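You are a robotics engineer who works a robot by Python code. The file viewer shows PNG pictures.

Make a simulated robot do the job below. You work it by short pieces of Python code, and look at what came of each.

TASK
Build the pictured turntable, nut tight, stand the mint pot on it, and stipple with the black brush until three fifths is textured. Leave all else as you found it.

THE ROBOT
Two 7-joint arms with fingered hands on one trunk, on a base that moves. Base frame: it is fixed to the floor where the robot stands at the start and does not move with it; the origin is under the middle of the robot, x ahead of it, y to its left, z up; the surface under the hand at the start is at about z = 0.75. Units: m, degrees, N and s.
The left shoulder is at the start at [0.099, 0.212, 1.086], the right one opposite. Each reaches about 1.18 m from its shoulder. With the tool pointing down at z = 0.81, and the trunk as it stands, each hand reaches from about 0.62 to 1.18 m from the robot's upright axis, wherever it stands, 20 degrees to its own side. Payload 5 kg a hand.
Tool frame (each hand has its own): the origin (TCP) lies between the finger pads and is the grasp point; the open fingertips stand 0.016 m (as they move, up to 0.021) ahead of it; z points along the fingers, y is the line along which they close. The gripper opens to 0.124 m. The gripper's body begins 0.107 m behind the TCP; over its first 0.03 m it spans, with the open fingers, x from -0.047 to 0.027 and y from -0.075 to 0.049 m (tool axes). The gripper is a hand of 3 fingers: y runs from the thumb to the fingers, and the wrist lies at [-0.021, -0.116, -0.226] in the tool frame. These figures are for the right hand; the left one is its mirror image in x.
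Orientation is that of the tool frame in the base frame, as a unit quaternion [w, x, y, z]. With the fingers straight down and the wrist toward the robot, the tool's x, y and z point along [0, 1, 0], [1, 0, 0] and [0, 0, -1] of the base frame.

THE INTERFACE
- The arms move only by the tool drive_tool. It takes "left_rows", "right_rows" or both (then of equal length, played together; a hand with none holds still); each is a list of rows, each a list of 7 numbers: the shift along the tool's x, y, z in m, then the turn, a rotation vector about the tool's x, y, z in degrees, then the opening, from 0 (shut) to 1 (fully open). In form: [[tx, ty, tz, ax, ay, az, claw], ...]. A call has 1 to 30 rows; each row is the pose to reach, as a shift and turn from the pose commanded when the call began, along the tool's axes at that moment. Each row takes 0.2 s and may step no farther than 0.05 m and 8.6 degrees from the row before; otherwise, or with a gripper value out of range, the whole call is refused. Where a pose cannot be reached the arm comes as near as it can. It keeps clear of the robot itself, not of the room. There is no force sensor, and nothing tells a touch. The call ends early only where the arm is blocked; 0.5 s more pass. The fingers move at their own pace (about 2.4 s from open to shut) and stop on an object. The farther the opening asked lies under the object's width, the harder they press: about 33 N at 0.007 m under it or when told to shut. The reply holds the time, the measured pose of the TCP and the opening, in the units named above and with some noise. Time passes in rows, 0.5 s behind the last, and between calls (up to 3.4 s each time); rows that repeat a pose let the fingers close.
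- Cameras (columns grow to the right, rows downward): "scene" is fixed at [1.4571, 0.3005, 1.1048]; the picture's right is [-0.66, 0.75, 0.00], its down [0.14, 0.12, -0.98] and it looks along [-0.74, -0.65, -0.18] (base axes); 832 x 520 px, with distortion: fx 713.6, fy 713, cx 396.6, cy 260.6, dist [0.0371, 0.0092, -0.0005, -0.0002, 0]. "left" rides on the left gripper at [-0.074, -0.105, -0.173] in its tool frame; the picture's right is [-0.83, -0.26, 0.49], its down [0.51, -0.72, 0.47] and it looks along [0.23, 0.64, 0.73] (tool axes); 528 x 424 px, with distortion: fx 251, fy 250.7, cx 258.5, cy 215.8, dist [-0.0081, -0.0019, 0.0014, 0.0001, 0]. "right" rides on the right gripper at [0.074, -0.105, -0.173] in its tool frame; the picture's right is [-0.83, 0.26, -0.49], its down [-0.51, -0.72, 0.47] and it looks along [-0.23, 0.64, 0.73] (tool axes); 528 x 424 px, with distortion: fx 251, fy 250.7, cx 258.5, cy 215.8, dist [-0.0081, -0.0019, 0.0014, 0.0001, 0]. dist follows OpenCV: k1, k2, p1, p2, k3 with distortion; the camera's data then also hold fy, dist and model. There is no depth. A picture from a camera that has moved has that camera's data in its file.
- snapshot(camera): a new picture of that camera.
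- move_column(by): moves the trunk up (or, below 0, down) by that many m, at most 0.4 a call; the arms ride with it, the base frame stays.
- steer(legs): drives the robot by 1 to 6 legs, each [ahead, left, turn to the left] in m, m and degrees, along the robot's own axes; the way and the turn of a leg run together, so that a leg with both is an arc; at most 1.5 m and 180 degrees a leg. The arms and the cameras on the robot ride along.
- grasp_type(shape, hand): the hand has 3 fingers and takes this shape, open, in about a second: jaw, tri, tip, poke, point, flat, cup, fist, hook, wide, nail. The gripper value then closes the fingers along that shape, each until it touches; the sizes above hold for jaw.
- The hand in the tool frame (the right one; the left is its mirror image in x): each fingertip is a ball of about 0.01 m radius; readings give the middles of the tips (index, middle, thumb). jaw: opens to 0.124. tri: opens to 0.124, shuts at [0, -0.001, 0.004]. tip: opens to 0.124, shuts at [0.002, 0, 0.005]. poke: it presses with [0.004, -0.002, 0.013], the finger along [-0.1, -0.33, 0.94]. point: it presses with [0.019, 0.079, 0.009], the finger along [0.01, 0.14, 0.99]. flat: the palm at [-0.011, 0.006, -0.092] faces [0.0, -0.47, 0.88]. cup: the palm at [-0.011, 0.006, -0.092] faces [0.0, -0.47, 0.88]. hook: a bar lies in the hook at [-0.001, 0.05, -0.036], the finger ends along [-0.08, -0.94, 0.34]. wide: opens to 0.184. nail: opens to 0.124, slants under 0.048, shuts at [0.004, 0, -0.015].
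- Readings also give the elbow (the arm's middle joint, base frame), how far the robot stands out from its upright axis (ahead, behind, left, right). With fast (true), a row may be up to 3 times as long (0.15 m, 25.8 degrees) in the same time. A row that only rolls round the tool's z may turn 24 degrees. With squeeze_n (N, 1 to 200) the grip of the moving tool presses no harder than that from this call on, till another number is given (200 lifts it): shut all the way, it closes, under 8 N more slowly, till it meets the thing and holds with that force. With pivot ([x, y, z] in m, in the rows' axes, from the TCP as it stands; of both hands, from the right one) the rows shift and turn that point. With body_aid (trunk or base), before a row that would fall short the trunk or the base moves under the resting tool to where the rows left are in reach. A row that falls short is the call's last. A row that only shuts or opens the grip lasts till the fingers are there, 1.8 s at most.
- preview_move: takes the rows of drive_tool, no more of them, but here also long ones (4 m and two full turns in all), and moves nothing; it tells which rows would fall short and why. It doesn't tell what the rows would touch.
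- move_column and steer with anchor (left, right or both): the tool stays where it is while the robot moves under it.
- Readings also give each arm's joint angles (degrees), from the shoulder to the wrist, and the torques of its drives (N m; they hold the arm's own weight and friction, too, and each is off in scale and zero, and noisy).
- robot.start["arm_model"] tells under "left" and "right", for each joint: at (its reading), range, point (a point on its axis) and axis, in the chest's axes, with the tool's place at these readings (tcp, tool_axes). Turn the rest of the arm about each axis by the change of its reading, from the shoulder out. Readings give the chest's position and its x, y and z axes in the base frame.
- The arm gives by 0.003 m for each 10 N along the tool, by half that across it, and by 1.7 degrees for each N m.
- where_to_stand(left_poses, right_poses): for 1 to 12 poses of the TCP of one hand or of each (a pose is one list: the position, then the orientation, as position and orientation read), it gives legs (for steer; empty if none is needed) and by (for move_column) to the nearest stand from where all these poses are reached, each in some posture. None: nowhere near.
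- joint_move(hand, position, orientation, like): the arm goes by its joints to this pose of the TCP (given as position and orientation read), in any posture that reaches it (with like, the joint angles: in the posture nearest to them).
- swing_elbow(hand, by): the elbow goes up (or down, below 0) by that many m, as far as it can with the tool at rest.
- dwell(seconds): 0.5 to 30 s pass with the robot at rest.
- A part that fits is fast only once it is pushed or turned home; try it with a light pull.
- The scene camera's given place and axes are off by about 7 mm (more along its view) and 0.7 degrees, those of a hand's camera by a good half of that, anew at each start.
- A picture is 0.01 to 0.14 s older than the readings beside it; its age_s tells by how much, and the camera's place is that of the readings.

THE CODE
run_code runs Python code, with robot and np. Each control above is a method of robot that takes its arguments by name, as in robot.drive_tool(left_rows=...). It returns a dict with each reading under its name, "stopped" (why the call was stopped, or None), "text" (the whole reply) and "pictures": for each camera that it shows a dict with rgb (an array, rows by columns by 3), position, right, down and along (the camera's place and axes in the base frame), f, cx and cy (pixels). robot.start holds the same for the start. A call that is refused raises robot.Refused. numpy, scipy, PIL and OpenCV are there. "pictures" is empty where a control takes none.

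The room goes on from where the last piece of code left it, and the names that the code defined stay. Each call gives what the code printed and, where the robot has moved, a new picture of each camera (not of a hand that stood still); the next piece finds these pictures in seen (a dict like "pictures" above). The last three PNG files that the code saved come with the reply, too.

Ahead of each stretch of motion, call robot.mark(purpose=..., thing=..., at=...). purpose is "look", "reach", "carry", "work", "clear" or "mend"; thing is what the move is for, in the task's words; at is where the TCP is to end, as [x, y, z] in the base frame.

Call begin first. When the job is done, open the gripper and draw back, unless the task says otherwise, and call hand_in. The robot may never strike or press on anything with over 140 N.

Request:
begin()

```text
The code runs in /workdir/runs/start0.
t: 0.0
left_position: [0.6202, 0.1577, 0.9519]
left_orientation: [-0.001, 0.707, 0.708, 0.0]
left_width: 0.1238
left_shape: jaw
left_fingertips: [[-0.0091, 0.071, 0.0035], [0.0162, 0.0706, 0.0046], [-0.0002, -0.0721, 0.0025]]
left_joint angles: [92.1, 42.2, -35.5, 135.3, 51.2, -115.2, 59.5]
left_joint torques: [34.28, 7.36, 15.5, -0.24, -0.18, 0.65, 0.16]
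left_elbow: [0.4222, 0.5197, 0.9021]
right_position: [0.6328, -0.429, 0.9657]
right_orientation: [0.001, 0.708, 0.707, 0.0]
right_width: 0.1233
right_shape: jaw
right_fingertips: [[0.0091, 0.0706, 0.004], [-0.0154, 0.0722, 0.0051], [-0.0005, -0.0721, 0.0019]]
right_joint angles: [36.2, 122.6, -5.5, 124.5, 88.1, -37.7, 45.1]
right_joint torques: [19.29, 26.51, 15.12, -7.25, -0.45, 1.05, 0.06]
right_elbow: [0.1336, -0.6166, 1.3402]
trunk travel left (down, up): [-0.275, 0.288]
robot x, y, heading: [0.0004, 0.0018, -0.0]
stands out: [0.729, 0.297, 0.61, 0.712]
chest position: [0.084, -0.0005, 1.0989]
chest axes: [[0.8074, 0.0, -0.59], [0.0, 1.0, 0.0], [0.59, 0.0, 0.8074]]
at 0 s; pictures: scene, right, left
```

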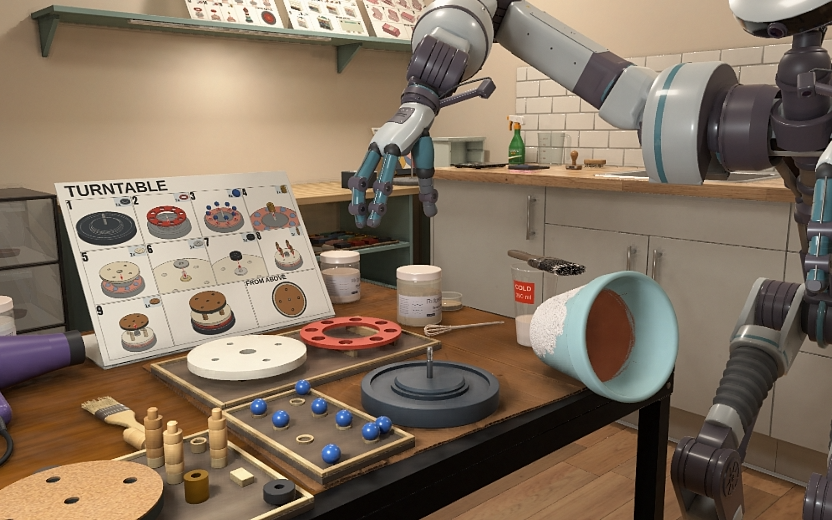

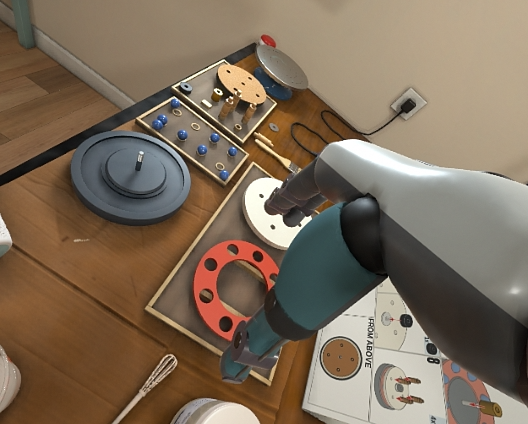

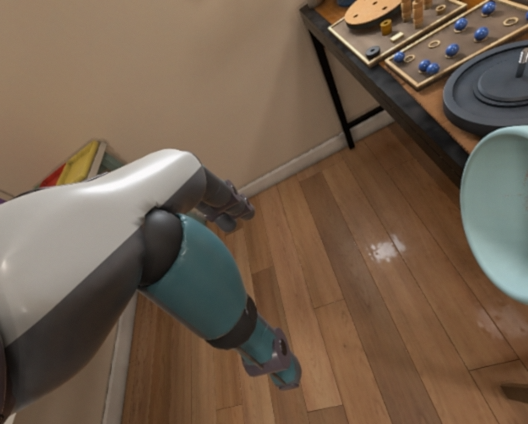

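```python
from PIL import Image
import cv2
S=robot.start
print(S.keys())
for k,p in S['pictures'].items():
    print(k,{a:(b if a!='rgb' else b.shape) for a,b in p.items()})
print(S['arm_model'])
def crop(rgb,box,scale,name):
    im=Image.fromarray(rgb).crop(box); im=im.resize((int(im.width*scale),int(im.height*scale)),Image.LANCZOS); im.save(name)
sc=S['pictures']['scene']['rgb']
crop(sc,(50,165,345,375),4.5,'board.png')
crop(sc,(0,300,520,520),3,'parts.png')
crop(sc,(380,220,700,440),4,'pot.png')
```

```text
dict_keys(['stopped', 'text', 't', 'left_position', 'left_orientation', 'left_width', 'left_shape', 'left_fingertips', 'left_joint angles', 'left_joint torques', 'left_elbow', 'right_position', 'right_orientation', 'right_width', 'right_shape', 'right_fingertips', 'right_joint angles', 'right_joint torques', 'right_elbow', 'trunk travel left (down, up)', 'robot x, y, heading', 'stands out', 'chest position', 'chest axes', 'pictures', 'arm_model'])
scene {'position': array([1.4571, 0.3005, 1.1048]), 'right': array([-0.6624,  0.7491,  0.    ]), 'down': array([ 0.1351,  0.1194, -0.9836]), 'along': array([-0.7369, -0.6516, -0.1803]), 'f': 713.6, 'cx': 396.6, 'cy': 260.6, 'fy': 713.0, 'dist': array([ 0.0371,  0.0092, -0.0005, -0.0002,  0.    ]), 'model': 'radial', 'age_s': 0.068, 'rgb': (520, 832, 3)}
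right {'position': array([ 0.5292, -0.3557,  1.1375]), 'right': array([ 0.2614, -0.8298,  0.493 ]), 'down': array([-0.7218, -0.5072, -0.4709]), 'along': array([ 0.6408, -0.2328, -0.7316]), 'f': 251.0, 'cx': 258.5, 'cy': 215.8, 'fy': 250.7, 'dist': array([-0.0081, -0.0019,  0.0014,  0.0001,  0.    ]), 'model': 'radial', 'age_s': 0.055, 'rgb': (424, 528, 3)}
left {'position': array([0.5161, 0.0818, 1.1245]), 'right': array([-0.2612, -0.8313, -0.4907]), 'down': array([-0.7226,  0.5054, -0.4715]), 'along': array([ 0.6399,  0.2315, -0.7328]), 'f': 251.0, 'cx': 258.5, 'cy': 215.8, 'fy': 250.7, 'dist': array([-0.0081, -0.0019,  0.0014,  0.0001,  0.    ]), 'model': 'radial', 'age_s': 0.02, 'rgb': (424, 528, 3)}
{'left': {'at': [92.05, 42.17, -35.5, 135.35, 51.17, -115.17, 59.54], 'range': [[-66.0, 170.0], [-23.0, 147.0], [-147.0, 147.0], [2.0, 144.0], [-164.0, 164.0], [-115.0, 115.0], [-172.0, 172.0]], 'point': [[0.02, 0.1279, 0.0], [0.02, 0.2117, 0.0], [0.1263, 0.3081, 0.0038], [0.3873, 0.5174, 0.0424], [0.3765, 0.4131, 0.1437], [0.2944, 0.1789, 0.3127], [0.347, 0.1789, 0.2968]], 'axis': [[0.0, -1.0, 0.0], [-0.0358, 0.0, 0.9994], [-0.7407, -0.6713, -0.0265], [0.5669, -0.6034, -0.5608], [0.2737, 0.78, -0.5627], [-0.2498, -0.5073, -0.8248], [-0.957, -0.0002, 0.29]], 'slides': [False, False, False, False, False, False, False], 'tcp': [0.5209, 0.1576, 0.1989], 'tool_axes': [[-0.0003, 1.0, -0.0003], [0.8076, 0.0004, 0.5898], [0.5898, -0.0001, -0.8076]]}, 'right': {'at': [36.18, 122.57, -5.53, 124.46, 88.1, -37.74, 45.07], 'range': [[-66.0, 170.0], [-23.0, 147.0], [-147.0, 147.0], [2.0, 144.0], [-164.0, 164.0], [-115.0, 115.0], [-172.0, 172.0]], 'point': [[0.02, -0.128, 0.0], [0.02, -0.2117, 0.0], [-0.0256, -0.3327, 0.0624], [-0.1015, -0.6168, 0.2266], [0.031, -0.5814, 0.2762], [0.2958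, -0.4511, 0.3316], [0.3485, -0.4511, 0.3157]], 'axis': [[0.0, -1.0, 0.0], [-0.8072, 0.0, -0.5903], [-0.3178, -0.8427, 0.4346], [-0.4174, 0.5359, 0.7339], [0.8818, 0.434, 0.1846], [0.2057, -0.706, 0.6777], [0.9571, 0.0007, -0.2898]], 'slides': [False, False, False, False, False, False, False], 'tcp': [0.5223, -0.4296, 0.2178], 'tool_axes': [[-0.0007, 1.0, -0.0001], [0.8074, 0.0007, 0.59], [0.59, 0.0004, -0.8074]]}}
at 0 s; pictures: board.png, parts.png, pot.png
```

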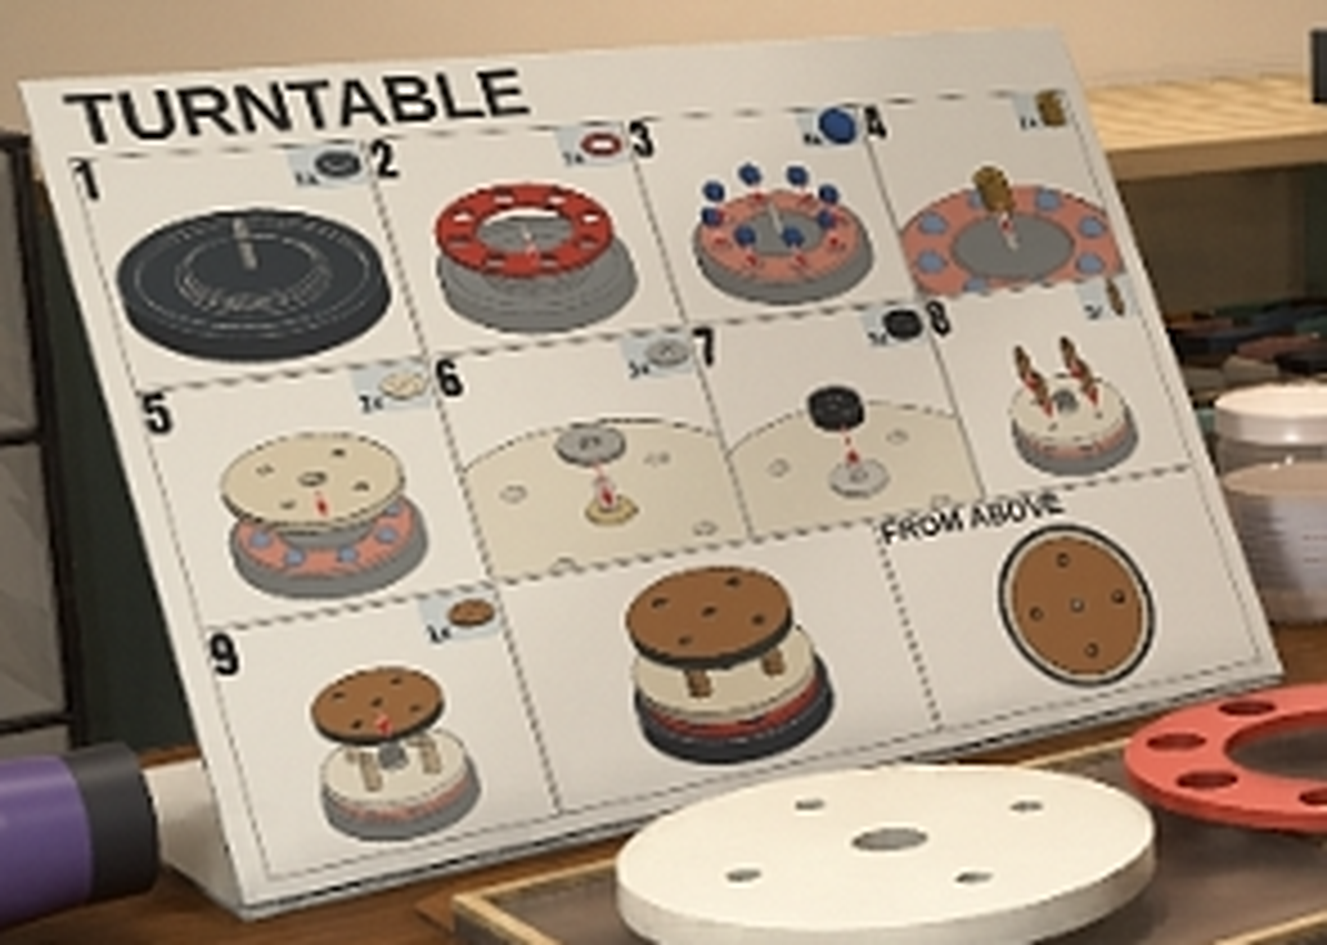

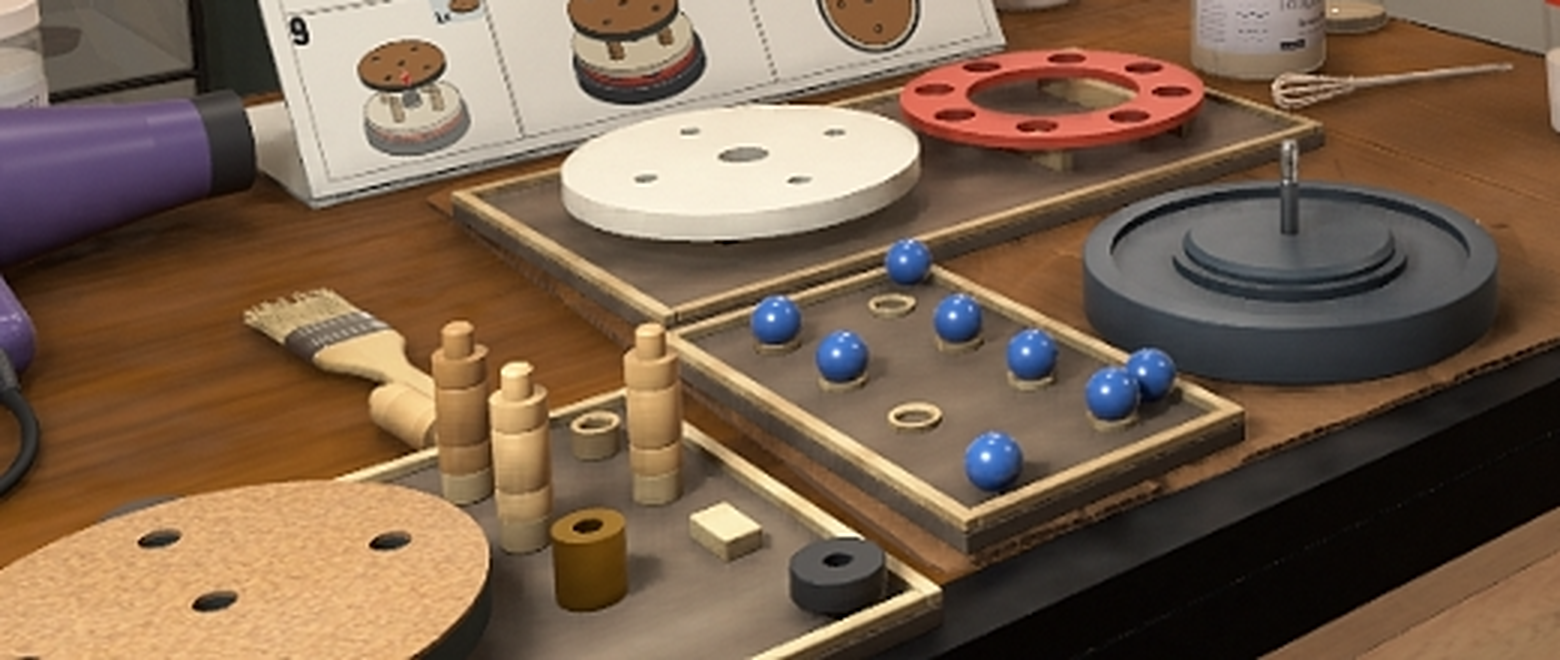

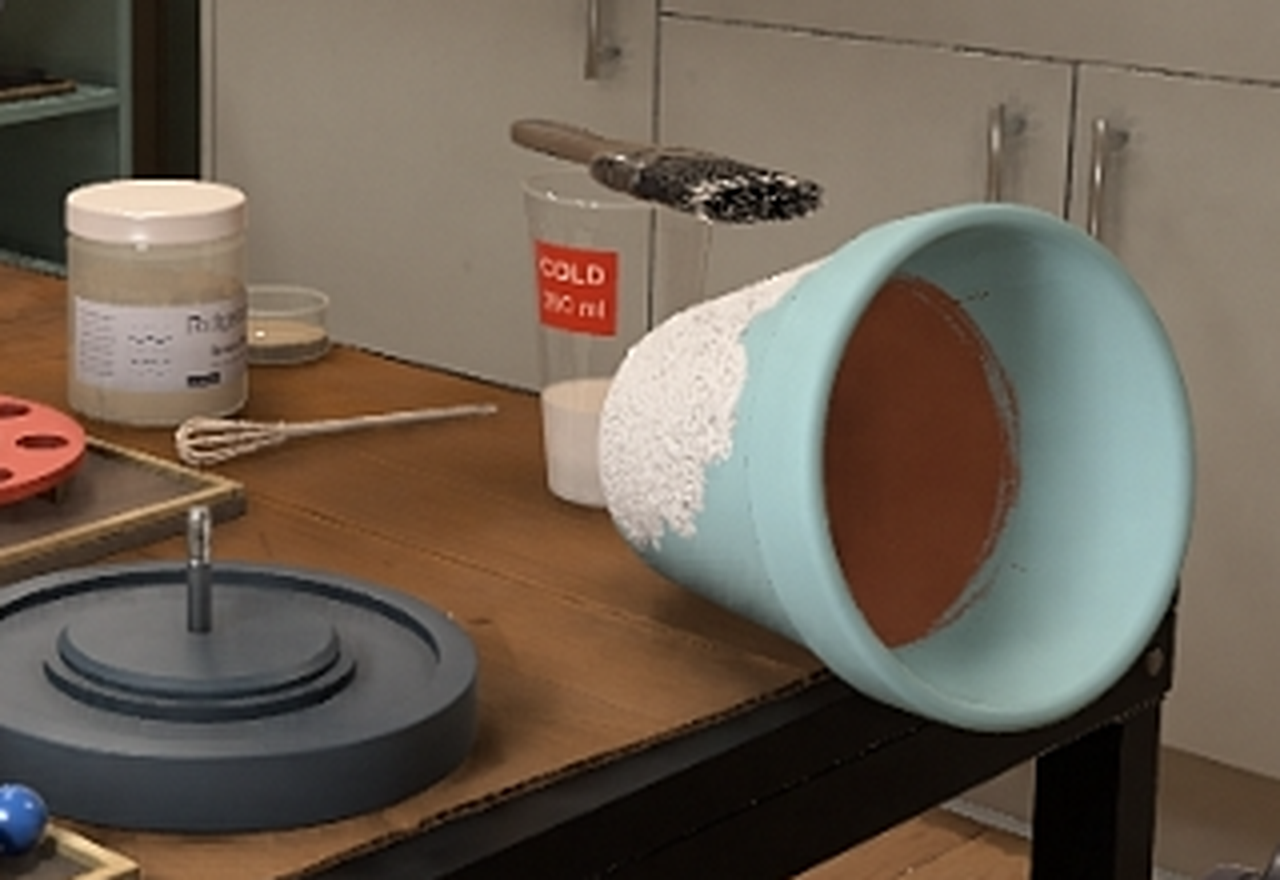

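```python
from scipy.spatial.transform import Rotation as Rot
from scipy.optimize import least_squares
np.set_printoptions(precision=4,suppress=True,linewidth=160)
def Kof(p): return np.array([[p['f'],0,p['cx']],[0,p.get('fy',p['f']),p['cy']],[0,0,1.]])
def Rof(p):
    M=np.array([p['right'],p['down'],p['along']]).T
    u,s,vt=np.linalg.svd(M); return u@vt
def ray(p,uv):
    n=cv2.undistortPoints(np.array([[uv]],float),Kof(p),np.array(p['dist'],float))[0,0]
    d=Rof(p)@np.array([n[0],n[1],1.]); return d/np.linalg.norm(d)
def onz(p,uv,z):
    d=ray(p,uv); o=np.array(p['position']); return o+d*(z-o[2])/d[2]
def proj(p,X):
    X=np.atleast_2d(np.array(X,float)); Xc=(X-np.array(p['position']))@Rof(p)
    uv,_=cv2.projectPoints(Xc.reshape(-1,1,3),np.zeros(3),np.zeros(3),Kof(p),np.array(p['dist'],float)); return uv.reshape(-1,2)
def tri(obs):
    A=np.zeros((3,3));b=np.zeros(3)
    for p,uv in obs:
        d=ray(p,uv);M=np.eye(3)-np.outer(d,d);A+=M;b+=M@np.array(p['position'])
    X=np.linalg.solve(A,b)
    return X,[ (proj(p,X)[0]-np.array(uv)).round(1) for p,uv in obs]
P0={k:dict(v) for k,v in S['pictures'].items()}
def gcrop(p,box,scale,name,step=20,pts=None):
    rgb=p['rgb'] if isinstance(p,dict) else p
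    x0,y0,x1,y1=box
    im=Image.fromarray(rgb).crop(box); im=np.array(im.resize((int(im.width*scale),int(im.height*scale)),Image.LANCZOS))
    f=lambda u,v:(int(round((u-x0+.5)*scale-.5)),int(round((v-y0+.5)*scale-.5)))
    if step:
        for u in range((x0//step+1)*step,x1,step):
            a=f(u,y0)[0]; cv2.line(im,(a,0),(a,10),(255,255,0),1); cv2.putText(im,str(u),(a-12,24),0,0.42,(255,255,0),1)
            for v in range((y0//step+1)*step,y1,step):
                cv2.circle(im,f(u,v),1,(255,255,0),-1)
        for v in range((y0//step+1)*step,y1,step):
            a=f(x0,v)[1]; cv2.line(im,(0,a),(10,a),(255,255,0),1); cv2.putText(im,str(v),(12,a+4),0,0.42,(255,255,0),1)
    if pts is not None:
        for u,v in pts:
            if np.isfinite(u) and abs(u)<5000 and abs(v)<5000: cv2.circle(im,f(u,v),1,(0,255,0),-1)
    Image.fromarray(im).save(name)
gcrop(P0['right'],(50,20,340,260),5,'r.png')
gcrop(P0['left'],(290,0,528,310),4,'l.png')
gcrop(P0['right'],(280,260,528,424),5,'rb.png',step=0)
```

```text
at 0 s; pictures: r.png, l.png, rb.png
```

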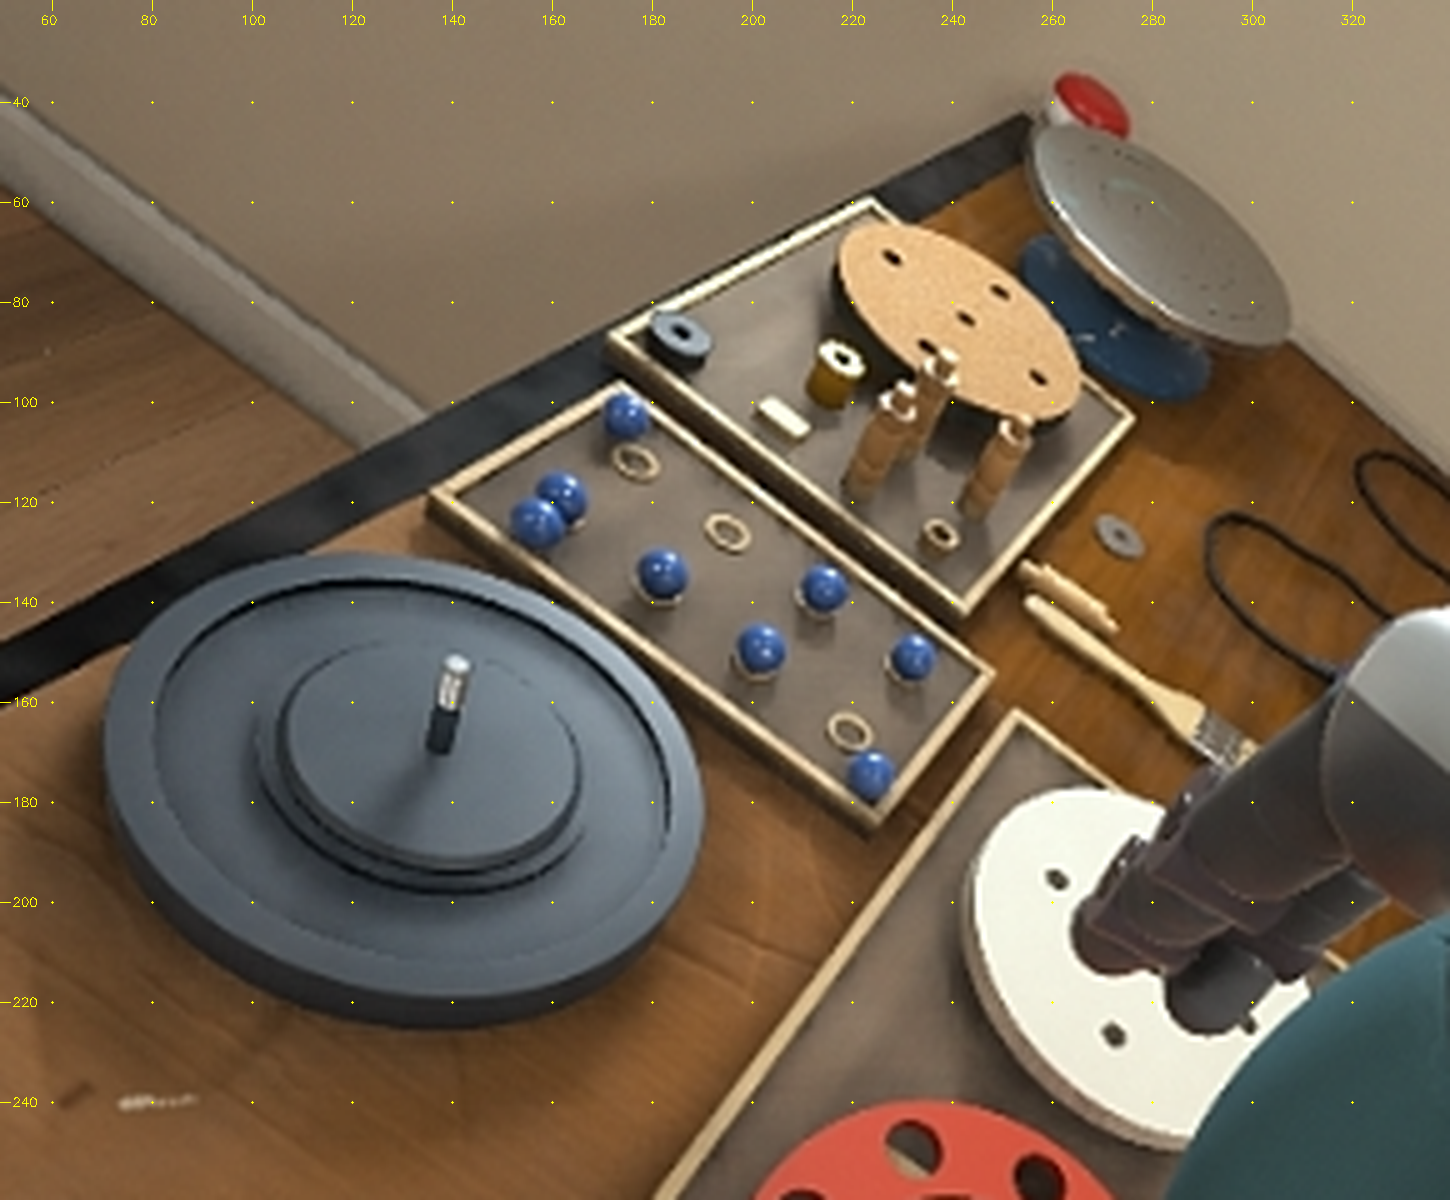

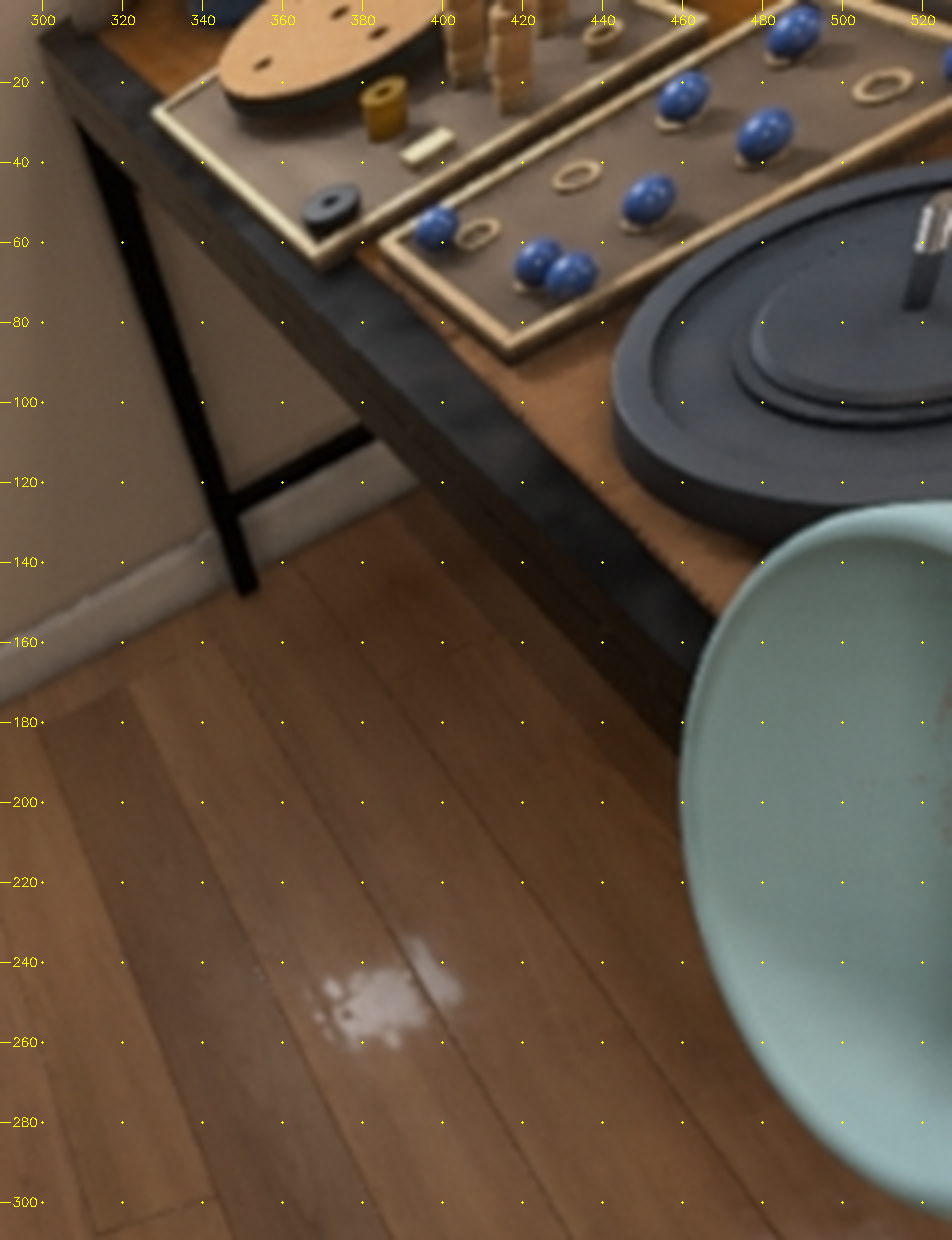

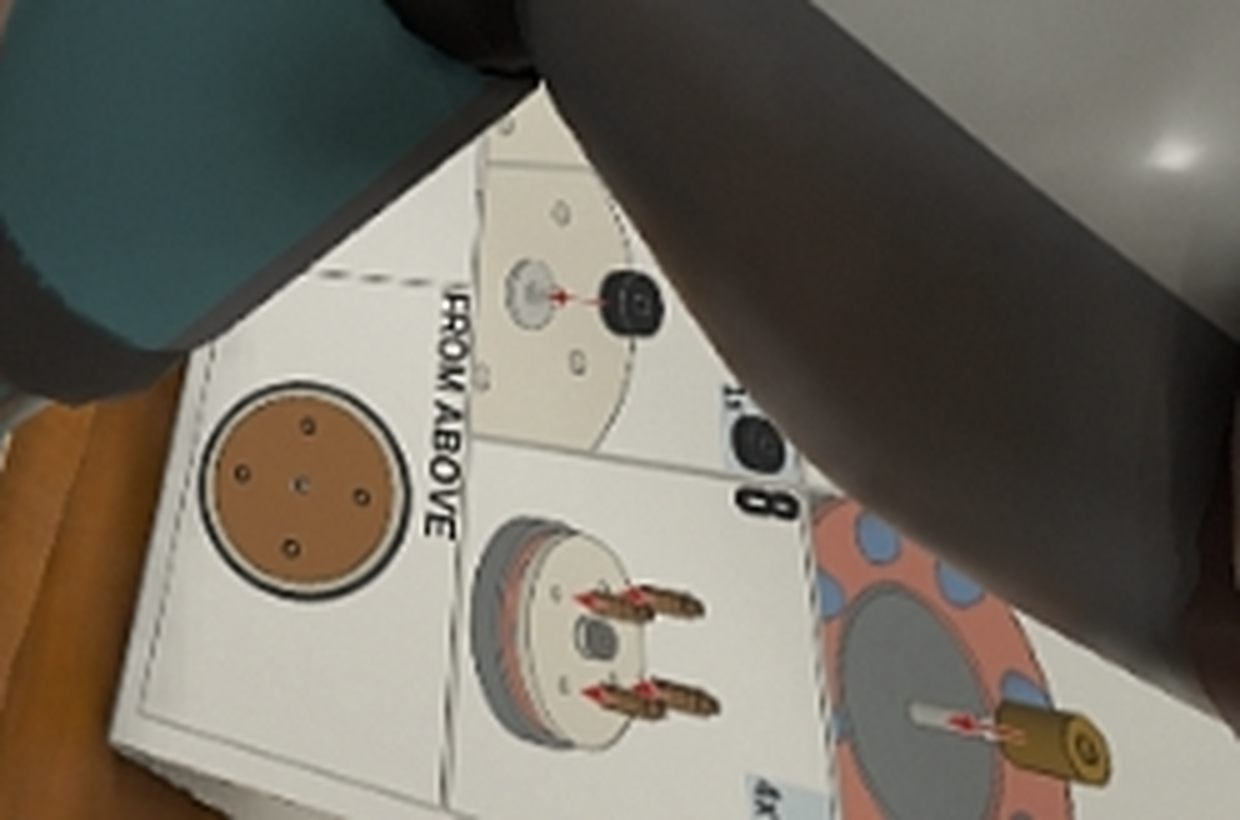

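```python
def snap(cam,n=1):
    ps=[robot.snapshot(camera=cam)['pictures'][cam] for _ in range(n)]
    p=dict(ps[-1]); p['rgb']=np.mean([q['rgb'].astype(float) for q in ps],0).round().astype(np.uint8)
    for k in ('position','right','down','along'): p[k]=np.mean([q[k] for q in ps],0)
    return p
r=robot.snapshot(camera='scene'); print(r['text'])
P0={c:snap(c,6) for c in ('scene','right','left')}
for c in P0: print(c,P0[c]['position'],P0[c]['along'])
gcrop(P0['scene'],(70,360,330,520),6,'a.png')
gcrop(P0['scene'],(170,300,520,470),4.5,'b.png')
gcrop(P0['scene'],(480,230,700,420),6,'c.png')
```

```text
taken
scene [1.4571 0.3005 1.1048] [-0.7369 -0.6516 -0.1803]
right [ 0.5292 -0.3557  1.1375] [ 0.6408 -0.2328 -0.7316]
left [0.5161 0.0818 1.1245] [ 0.6399  0.2315 -0.7328]
at 0 s; pictures: a.png, b.png, c.png
```

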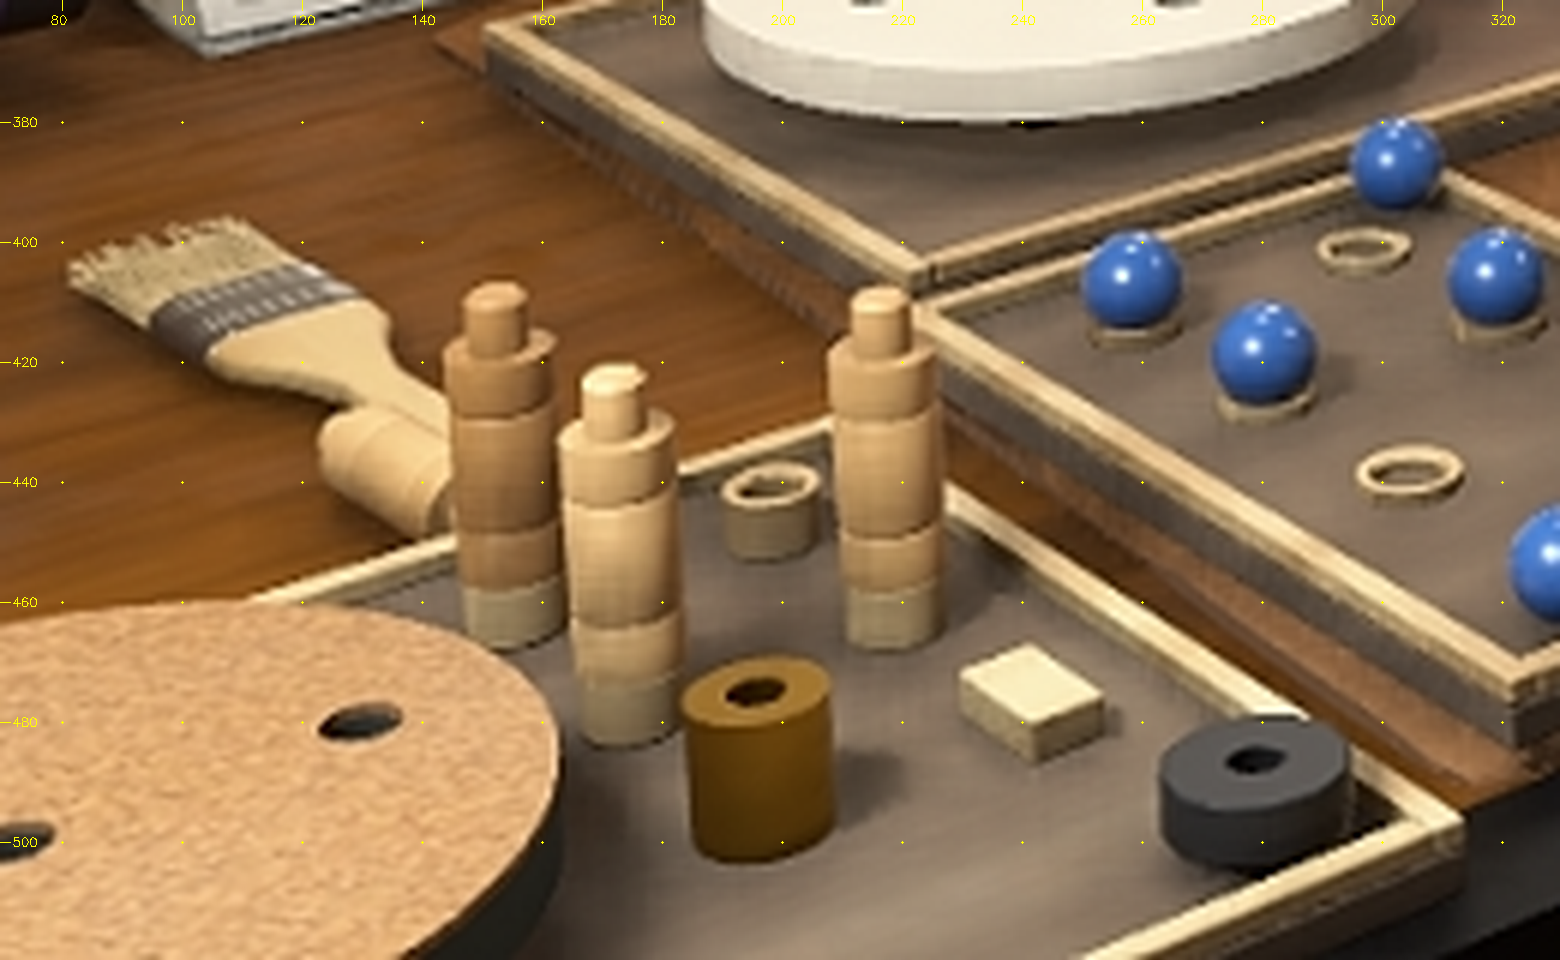

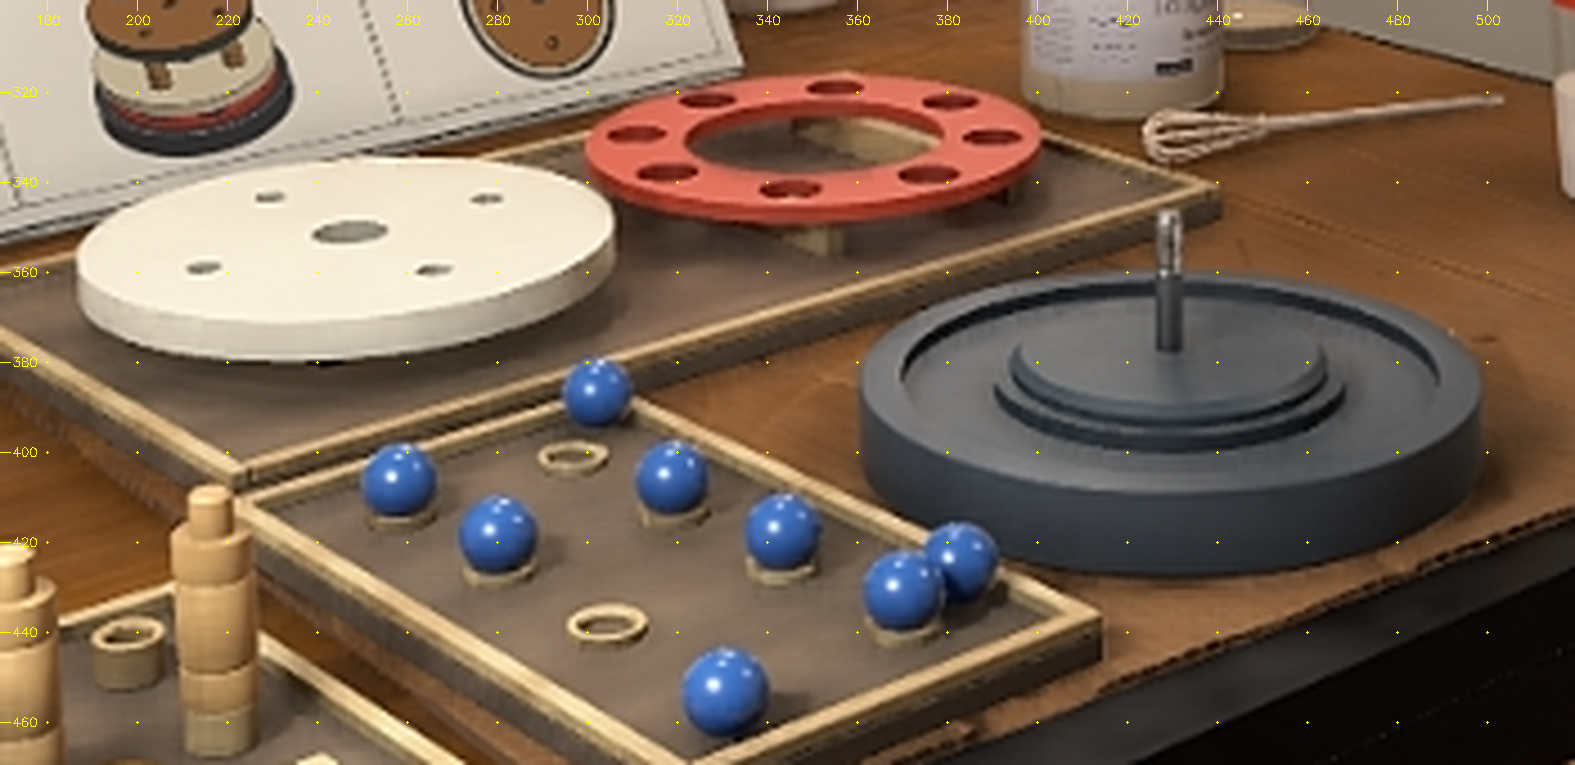

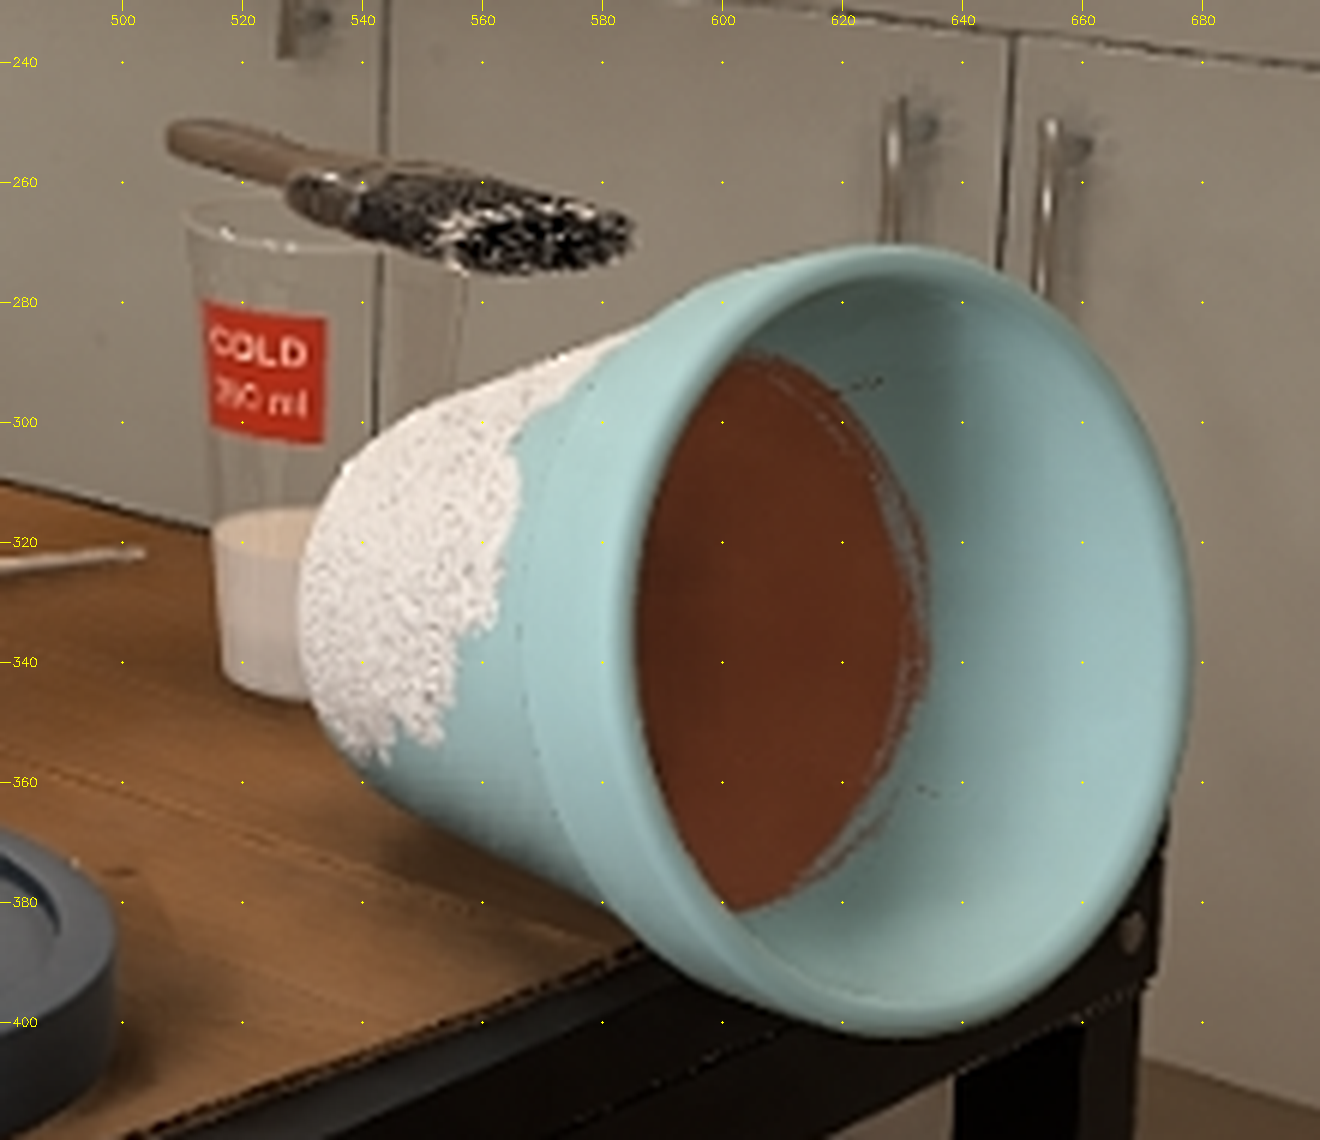

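```python
def cp(x0,y0,s): return lambda X,Y:(x0+(X+.5)/s-.5,y0+(Y+.5)/s-.5)
sb=cp(170,300,4.5); sa=cp(70,360,6); rr=cp(50,20,5); ll=cp(290,0,4)
OB={
'B1':dict(scene=sb(597,392),right=rr(870,773)),
'B2':dict(scene=sb(399,479),right=rr(912,657),left=ll(794,32)),
'B3':dict(scene=sb(498,533),right=rr(823,588),left=ll(683,95)),
'B4':dict(scene=sb(672,477),right=rr(761,648),left=ll(765,133)),
'B5':dict(scene=sb(783,530),right=rr(662,572),left=ll(649,198)),
'B6':dict(scene=sb(903,589),right=rr(561,497),left=ll(540,262)),
'B7':dict(scene=sb(960,560),right=rr(537,522),left=ll(571,274)),
'B8':dict(scene=sb(726,691),right=rr(627,415),left=ll(436,228)),
'studtop':dict(scene=sb(1169,213),right=rr(457,663)),
'studbot':dict(scene=sb(1169,347),right=rr(438,745),left=ll(917,303)),
'bush':dict(scene=sa(756,691),right=rr(842,358),left=ll(384,91)),
'nut':dict(scene=sa(1255,759),right=rr(681,332),left=ll(331,202)),
'postA':dict(scene=sa(495,295),right=rr(1018,423)),
'postB':dict(scene=sa(612,377),right=rr(946,355)),
'postC':dict(scene=sa(880,298),right=rr(903,390)),
'sock':dict(scene=sa(770,485),right=rr(940,533),left=ll(603,33)),
'ring1':dict(scene=sb(573,455),right=rr(849,732),left=ll(883,85)),
'ring2':dict(scene=sb(607,622),right=rr(728,532),left=ll(576,175)),
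'cork_c':dict(scene=sa(10,841),right=rr(966,318),left=ll(340,12)),
'cork_h1':dict(scene=sa(360,721),right=rr(927,346),left=ll(378,32)),
'wh1':dict(scene=sb(204,267),right=rr(1249,1026)),
'wh2':dict(scene=sb(434,269),right=rr(1057,879)),
'wh3':dict(scene=sb(487,198),right=rr(1114,1035)),
}
for k,o in OB.items():
    X,e=tri([(P0[c],uv) for c,uv in o.items()]); print(k,X,e)
```

```text
B1 [ 0.8842 -0.3703  0.7812] [array([-1.6, -1. ]), array([-1.2,  0.3])]
B2 [ 0.964  -0.3575  0.7769] [array([-1.6,  3.5]), array([-2.4, -1.2]), array([ 4.5, -4.4])]
B3 [ 0.9696 -0.3105  0.7769] [array([-1.8,  3.4]), array([-2.5, -1.2]), array([ 3.9, -3.8])]
B4 [ 0.9162 -0.3045  0.7771] [array([-2. ,  3.4]), array([-3. , -1.3]), array([ 4.3, -4.1])]
B5 [ 0.9216 -0.2572  0.7773] [array([-2.2,  3.4]), array([-3.2, -1.2]), array([ 3.6, -3.8])]
B6 [ 0.9267 -0.2105  0.7765] [array([-2.4,  3.7]), array([-3.6, -1.2]), array([ 3.1, -3.7])]
B7 [ 0.9067 -0.2108  0.7775] [array([-2.9,  3.6]), array([-4. , -1.5]), array([ 3.4, -3.6])]
B8 [ 0.9924 -0.2037  0.776 ] [array([-2.9,  3.7]), array([-3.6, -1.2]), array([ 2.8, -3.6])]
studtop [ 0.7786 -0.2495  0.8342] [array([-3.3, -0.8]), array([-3.3, -0. ])]
studbot [ 0.7827 -0.2447  0.7911] [array([-2.7,  3.5]), array([-4.8, -1.5]), array([ 5. , -4.5])]
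bush [ 1.1159 -0.2547  0.783 ] [array([-2.2,  4.1]), array([-2.5, -0.9]), array([ 2.6, -3.5])]
nut [ 1.0685 -0.1923  0.774 ] [array([-2.3,  4.3]), array([-3., -1.]), array([ 2.5, -3.5])]
postA [ 1.1003 -0.3494  0.8213] [array([0.6, 0.6]), array([ 0.3, -0.2])]
postB [ 1.1069 -0.304   0.8226] [array([-0.6, -0.5]), array([-0.3,  0.1])]
postC [ 1.0593 -0.2989  0.8228] [array([-0.6, -0.5]), array([-0.3,  0.1])]
sock [ 1.0585 -0.339   0.7715] [array([-1.6,  4. ]), array([-2.3, -0.8]), array([ 3.4, -4.3])]
ring1 [ 0.9104 -0.3511  0.7695] [array([-1.8,  3.2]), array([-2.8, -1.1]), array([ 4.8, -4.5])]
ring2 [ 0.975  -0.2637  0.7685] [array([-2.3,  3.7]), array([-3.1, -1.2]), array([ 3.6, -3.8])]
cork_c [ 1.2149 -0.289   0.7872] [array([-2.5,  4.5]), array([-2.2, -0.9]), array([ 2.5, -3.5])]
cork_h1 [ 1.1653 -0.2829  0.7878] [array([-2.1,  4.3]), array([-2.2, -0.9]), array([ 2.6, -3.5])]
wh1 [ 0.8828 -0.5629  0.7762] [array([-0.8, -0.8]), array([-0.7,  0.3])]
wh2 [ 0.875  -0.4534  0.797 ] [array([-0.8, -0.6]), array([-0.7,  0.2])]
wh3 [ 0.8202 -0.4953  0.7982] [array([-0.7, -0.5]), array([-0.6,  0.2])]
at 0 s; pictures: none, as the robot has not moved
```

```python
def adj(p,d):
    q=dict(p); R=Rof(p); R2=R@Rot.from_rotvec(d[3:]).as_matrix()
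    q['position']=np.array(p['position'])+R@d[:3]; q['right'],q['down'],q['along']=R2.T; return q
names=[k for k in OB if k!='wh1']
X0=np.array([tri([(P0[c],uv) for c,uv in OB[k].items()])[0] for k in names])
cams=['scene','right','left']
sig={'scene':[.005,.005,.008]+[np.radians(.5)]*3,'right':[.003]*3+[np.radians(.35)]*3,'left':[.003]*3+[np.radians(.35)]*3}
def res(x):
    D=x[:18].reshape(3,6); X=x[18:].reshape(-1,3); out=[]
    for i,c in enumerate(cams):
        q=adj(P0[c],D[i]); idx=[j for j,k in enumerate(names) if c in OB[k]]
        out+=list(((proj(q,X[idx])-np.array([OB[names[j]][c] for j in idx]))/0.3).ravel()); out+=list(D[i]/sig[c])
    return np.array(out)
s=least_squares(res,np.r_[np.zeros(18),X0.ravel()],x_scale=0.001)
D=s.x[:18].reshape(3,6); print(np.c_[D[:,:3]*1000,np.degrees(D[:,3:])], s.cost)
CAL=dict(zip(cams,D))
for k,X in zip(names,s.x[18:].reshape(-1,3)): print(k,X)
A0={c:adj(P0[c],CAL[c]) for c in cams}
for nm,uv in dict(edge1=(330,492),edge2=(600,388),corner=(672,367),cupb=(535,341),side=(440,308),jar=(419,321),whisk=(503,322)).items(): print(nm,onz(A0['scene'],uv,0.755))
for nm,uv in dict(washer=rr(1120,536),postL1=rr(1022,566),postL2=rr(1115,628),ring=(243,286),white=(282,207),brushend=rr(1030,600),tabcorner=rr(1025,115),tabedge=rr(0,645),boardc=(303,408)).items(): print(nm,onz(A0['right'],uv,0.76),onz(A0['right'],uv,0.79))
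```

```text
[[-1.6626  6.0195  1.4762 -0.3275 -0.3521  0.3056]
 [-1.0592  0.1872 -1.4071  0.2153 -0.2537 -0.1177]
 [-0.4078 -1.7845 -0.9668  0.2814 -0.0223  0.1276]] 20.490509376953227
B1 [ 0.8947 -0.3681  0.7723]
B2 [ 0.9708 -0.3587  0.7723]
B3 [ 0.9763 -0.3113  0.7724]
B4 [ 0.9228 -0.3055  0.7722]
B5 [ 0.9282 -0.2578  0.7725]
B6 [ 0.9334 -0.2106  0.772 ]
B7 [ 0.9131 -0.211   0.7728]
B8 [ 0.9991 -0.2032  0.7721]
studtop [ 0.7887 -0.2458  0.8246]
studbot [ 0.7882 -0.2459  0.7851]
bush [ 1.1225 -0.2539  0.7802]
nut [ 1.0754 -0.1915  0.7712]
postA [ 1.1114 -0.3451  0.8167]
postB [ 1.1179 -0.2983  0.8176]
postC [ 1.0708 -0.2935  0.8173]
sock [ 1.0653 -0.3394  0.768 ]
ring1 [ 0.917  -0.3526  0.7642]
ring2 [ 0.9818 -0.2638  0.7643]
cork_c [ 1.2208 -0.2879  0.7851]
cork_h1 [ 1.1716 -0.2821  0.7854]
wh2 [ 0.8852 -0.4529  0.7877]
wh3 [ 0.8297 -0.4967  0.788 ]
edge1 [ 1.0317 -0.1698  0.755 ]
edge2 [ 0.6092 -0.1014  0.755 ]
corner [ 0.4642 -0.0627  0.755 ]
cupb [ 0.4829 -0.2753  0.755 ]
side [ 0.4159 -0.5235  0.755 ]
jar [ 0.5128 -0.4945  0.755 ]
whisk [ 0.4211 -0.3773  0.755 ]
washer [ 1.1747 -0.4223  0.76  ] [ 1.1233 -0.417   0.79  ]
postL1 [ 1.0949 -0.3825  0.76  ] [ 1.0499 -0.3803  0.79  ]
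postL2 [ 1.0971 -0.4407  0.76  ] [ 1.0519 -0.4338  0.79  ]
ring [ 0.7073 -0.4892  0.76  ] [ 0.6931 -0.4785  0.79  ]
white [ 0.9188 -0.5166  0.76  ] [ 0.8878 -0.5037  0.79  ]
brushend [ 1.0742 -0.3943  0.76  ] [ 1.0308 -0.3911  0.79  ]
tabcorner [ 1.5754 -0.2252  0.76  ] [ 1.4922 -0.2355  0.79  ]
tabedge [ 0.7565 -0.1285  0.76  ] [ 0.7384 -0.1464  0.79  ]
boardc [ 0.5793 -0.642   0.76  ] [ 0.5752 -0.6192  0.79  ]
at 0 s; pictures: none, as the robot has not moved
```

```python
def unit(v): v=np.array(v,float); return v/np.linalg.norm(v)
def basis(n):
    n=unit(n); a=np.array([1.,0,0]) if abs(n[0])<0.9 else np.array([0,1.,0]); e1=unit(a-n*(a@n)); return e1,np.cross(n,e1),n
def circ(c,r,n=(0,0,1),N=72,a0=0,a1=360):
    e1,e2,n=basis(n); t=np.radians(np.linspace(a0,a1,N,endpoint=False)); return np.array(c)+r*(np.outer(np.cos(t),e1)+np.outer(np.sin(t),e2))
def sph(az,el): az,el=np.radians(az),np.radians(el); return np.array([np.cos(el)*np.cos(az),np.cos(el)*np.sin(az),np.sin(el)])
def dist2curve(p,C,uvs):
    U=proj(p,C); V=np.roll(U,-1,0); out=[]
    for q in np.array(uvs):
        d=V-U; t=np.clip(((q-U)*d).sum(1)/(d*d).sum(1),0,1); W=U+t[:,None]*d; e=np.linalg.norm(W-q,axis=1); i=e.argmin()
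        out.append(e[i]*np.sign(d[i,0]*(q-U[i])[1]-d[i,1]*(q-U[i])[0]))
    return np.array(out)
scc=cp(480,230,6)
pts_s=[scc(*a) for a in [(895,243),(1000,268),(1100,360),(1170,490),(1194,630),(1175,790),(1110,920),(1020,1005),(905,1038),(610,620),(650,440),(740,310),(640,830),(720,950)]]
pts_l=[ll(*a) for a in [(800,530),(730,600),(690,700),(680,800),(695,940),(740,1070),(830,1170),(930,1215)]]
def f(x):
    C=circ(x[:3],x[5],sph(x[3],x[4]),180)
    return np.r_[dist2curve(A0['scene'],C,pts_s),dist2curve(A0['left'],C,pts_l)]
s=least_squares(f,[0.62,-0.08,0.84,70,10,0.085],x_scale=[.01,.01,.01,5,5,.01]); print(s.x,s.fun.round(1))
for uv in [(515,392),(100,175),(60,200),(240,195),(350,145),(130,290),(105,424)]: print(uv,onz(A0['left'],uv,0),onz(A0['left'],uv,0.4))
for uv in [(650,515),(700,500),(760,480)]: print(uv,onz(A0['scene'],uv,0))
gcrop(P0['left'],(0,100,264,424),3,'a.png')
gcrop(P0['scene'],(600,0,832,520),2.2,'b.png')
gcrop(P0['right'],(0,180,300,424),4,'c.png')
```

```text
[ 0.6111 -0.0611  0.8345 68.9242 13.7479  0.0824] [ 1.   1.  -0.5 -0.6 -1.1 -1.3 -1.6 -0.9  0.1 -0.7 -1.  -0.4  0.9  0.5  0.2  0.  -0.5 -1.   0.   2.5  1.8  0.5]
(515, 392) [ 0.4166 -0.1119  0.    ] [ 0.4522 -0.0434  0.4   ]
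(100, 175) [3.5878 2.3059 0.    ] [2.4971 1.5157 0.4   ]
(60, 200) [3.8018 3.2141 0.    ] [2.6351 2.1013 0.4   ]
(240, 195) [1.7601 0.5082 0.    ] [1.3186 0.3565 0.4   ]
(350, 145) [ 1.6078 -0.2357  0.    ] [ 1.2204 -0.1232  0.4   ]
(130, 290) [1.547  1.5493 0.    ] [1.1812 1.0278 0.4   ]
(105, 424) [0.7965 1.6775 0.    ] [0.6972 1.1105 0.4   ]
(650, 515) [-0.4207 -0.4208  0.    ]
(700, 500) [-0.5998 -0.3456  0.    ]
(760, 480) [-0.8478 -0.2518  0.    ]
at 0 s; pictures: a.png, b.png, c.png
```

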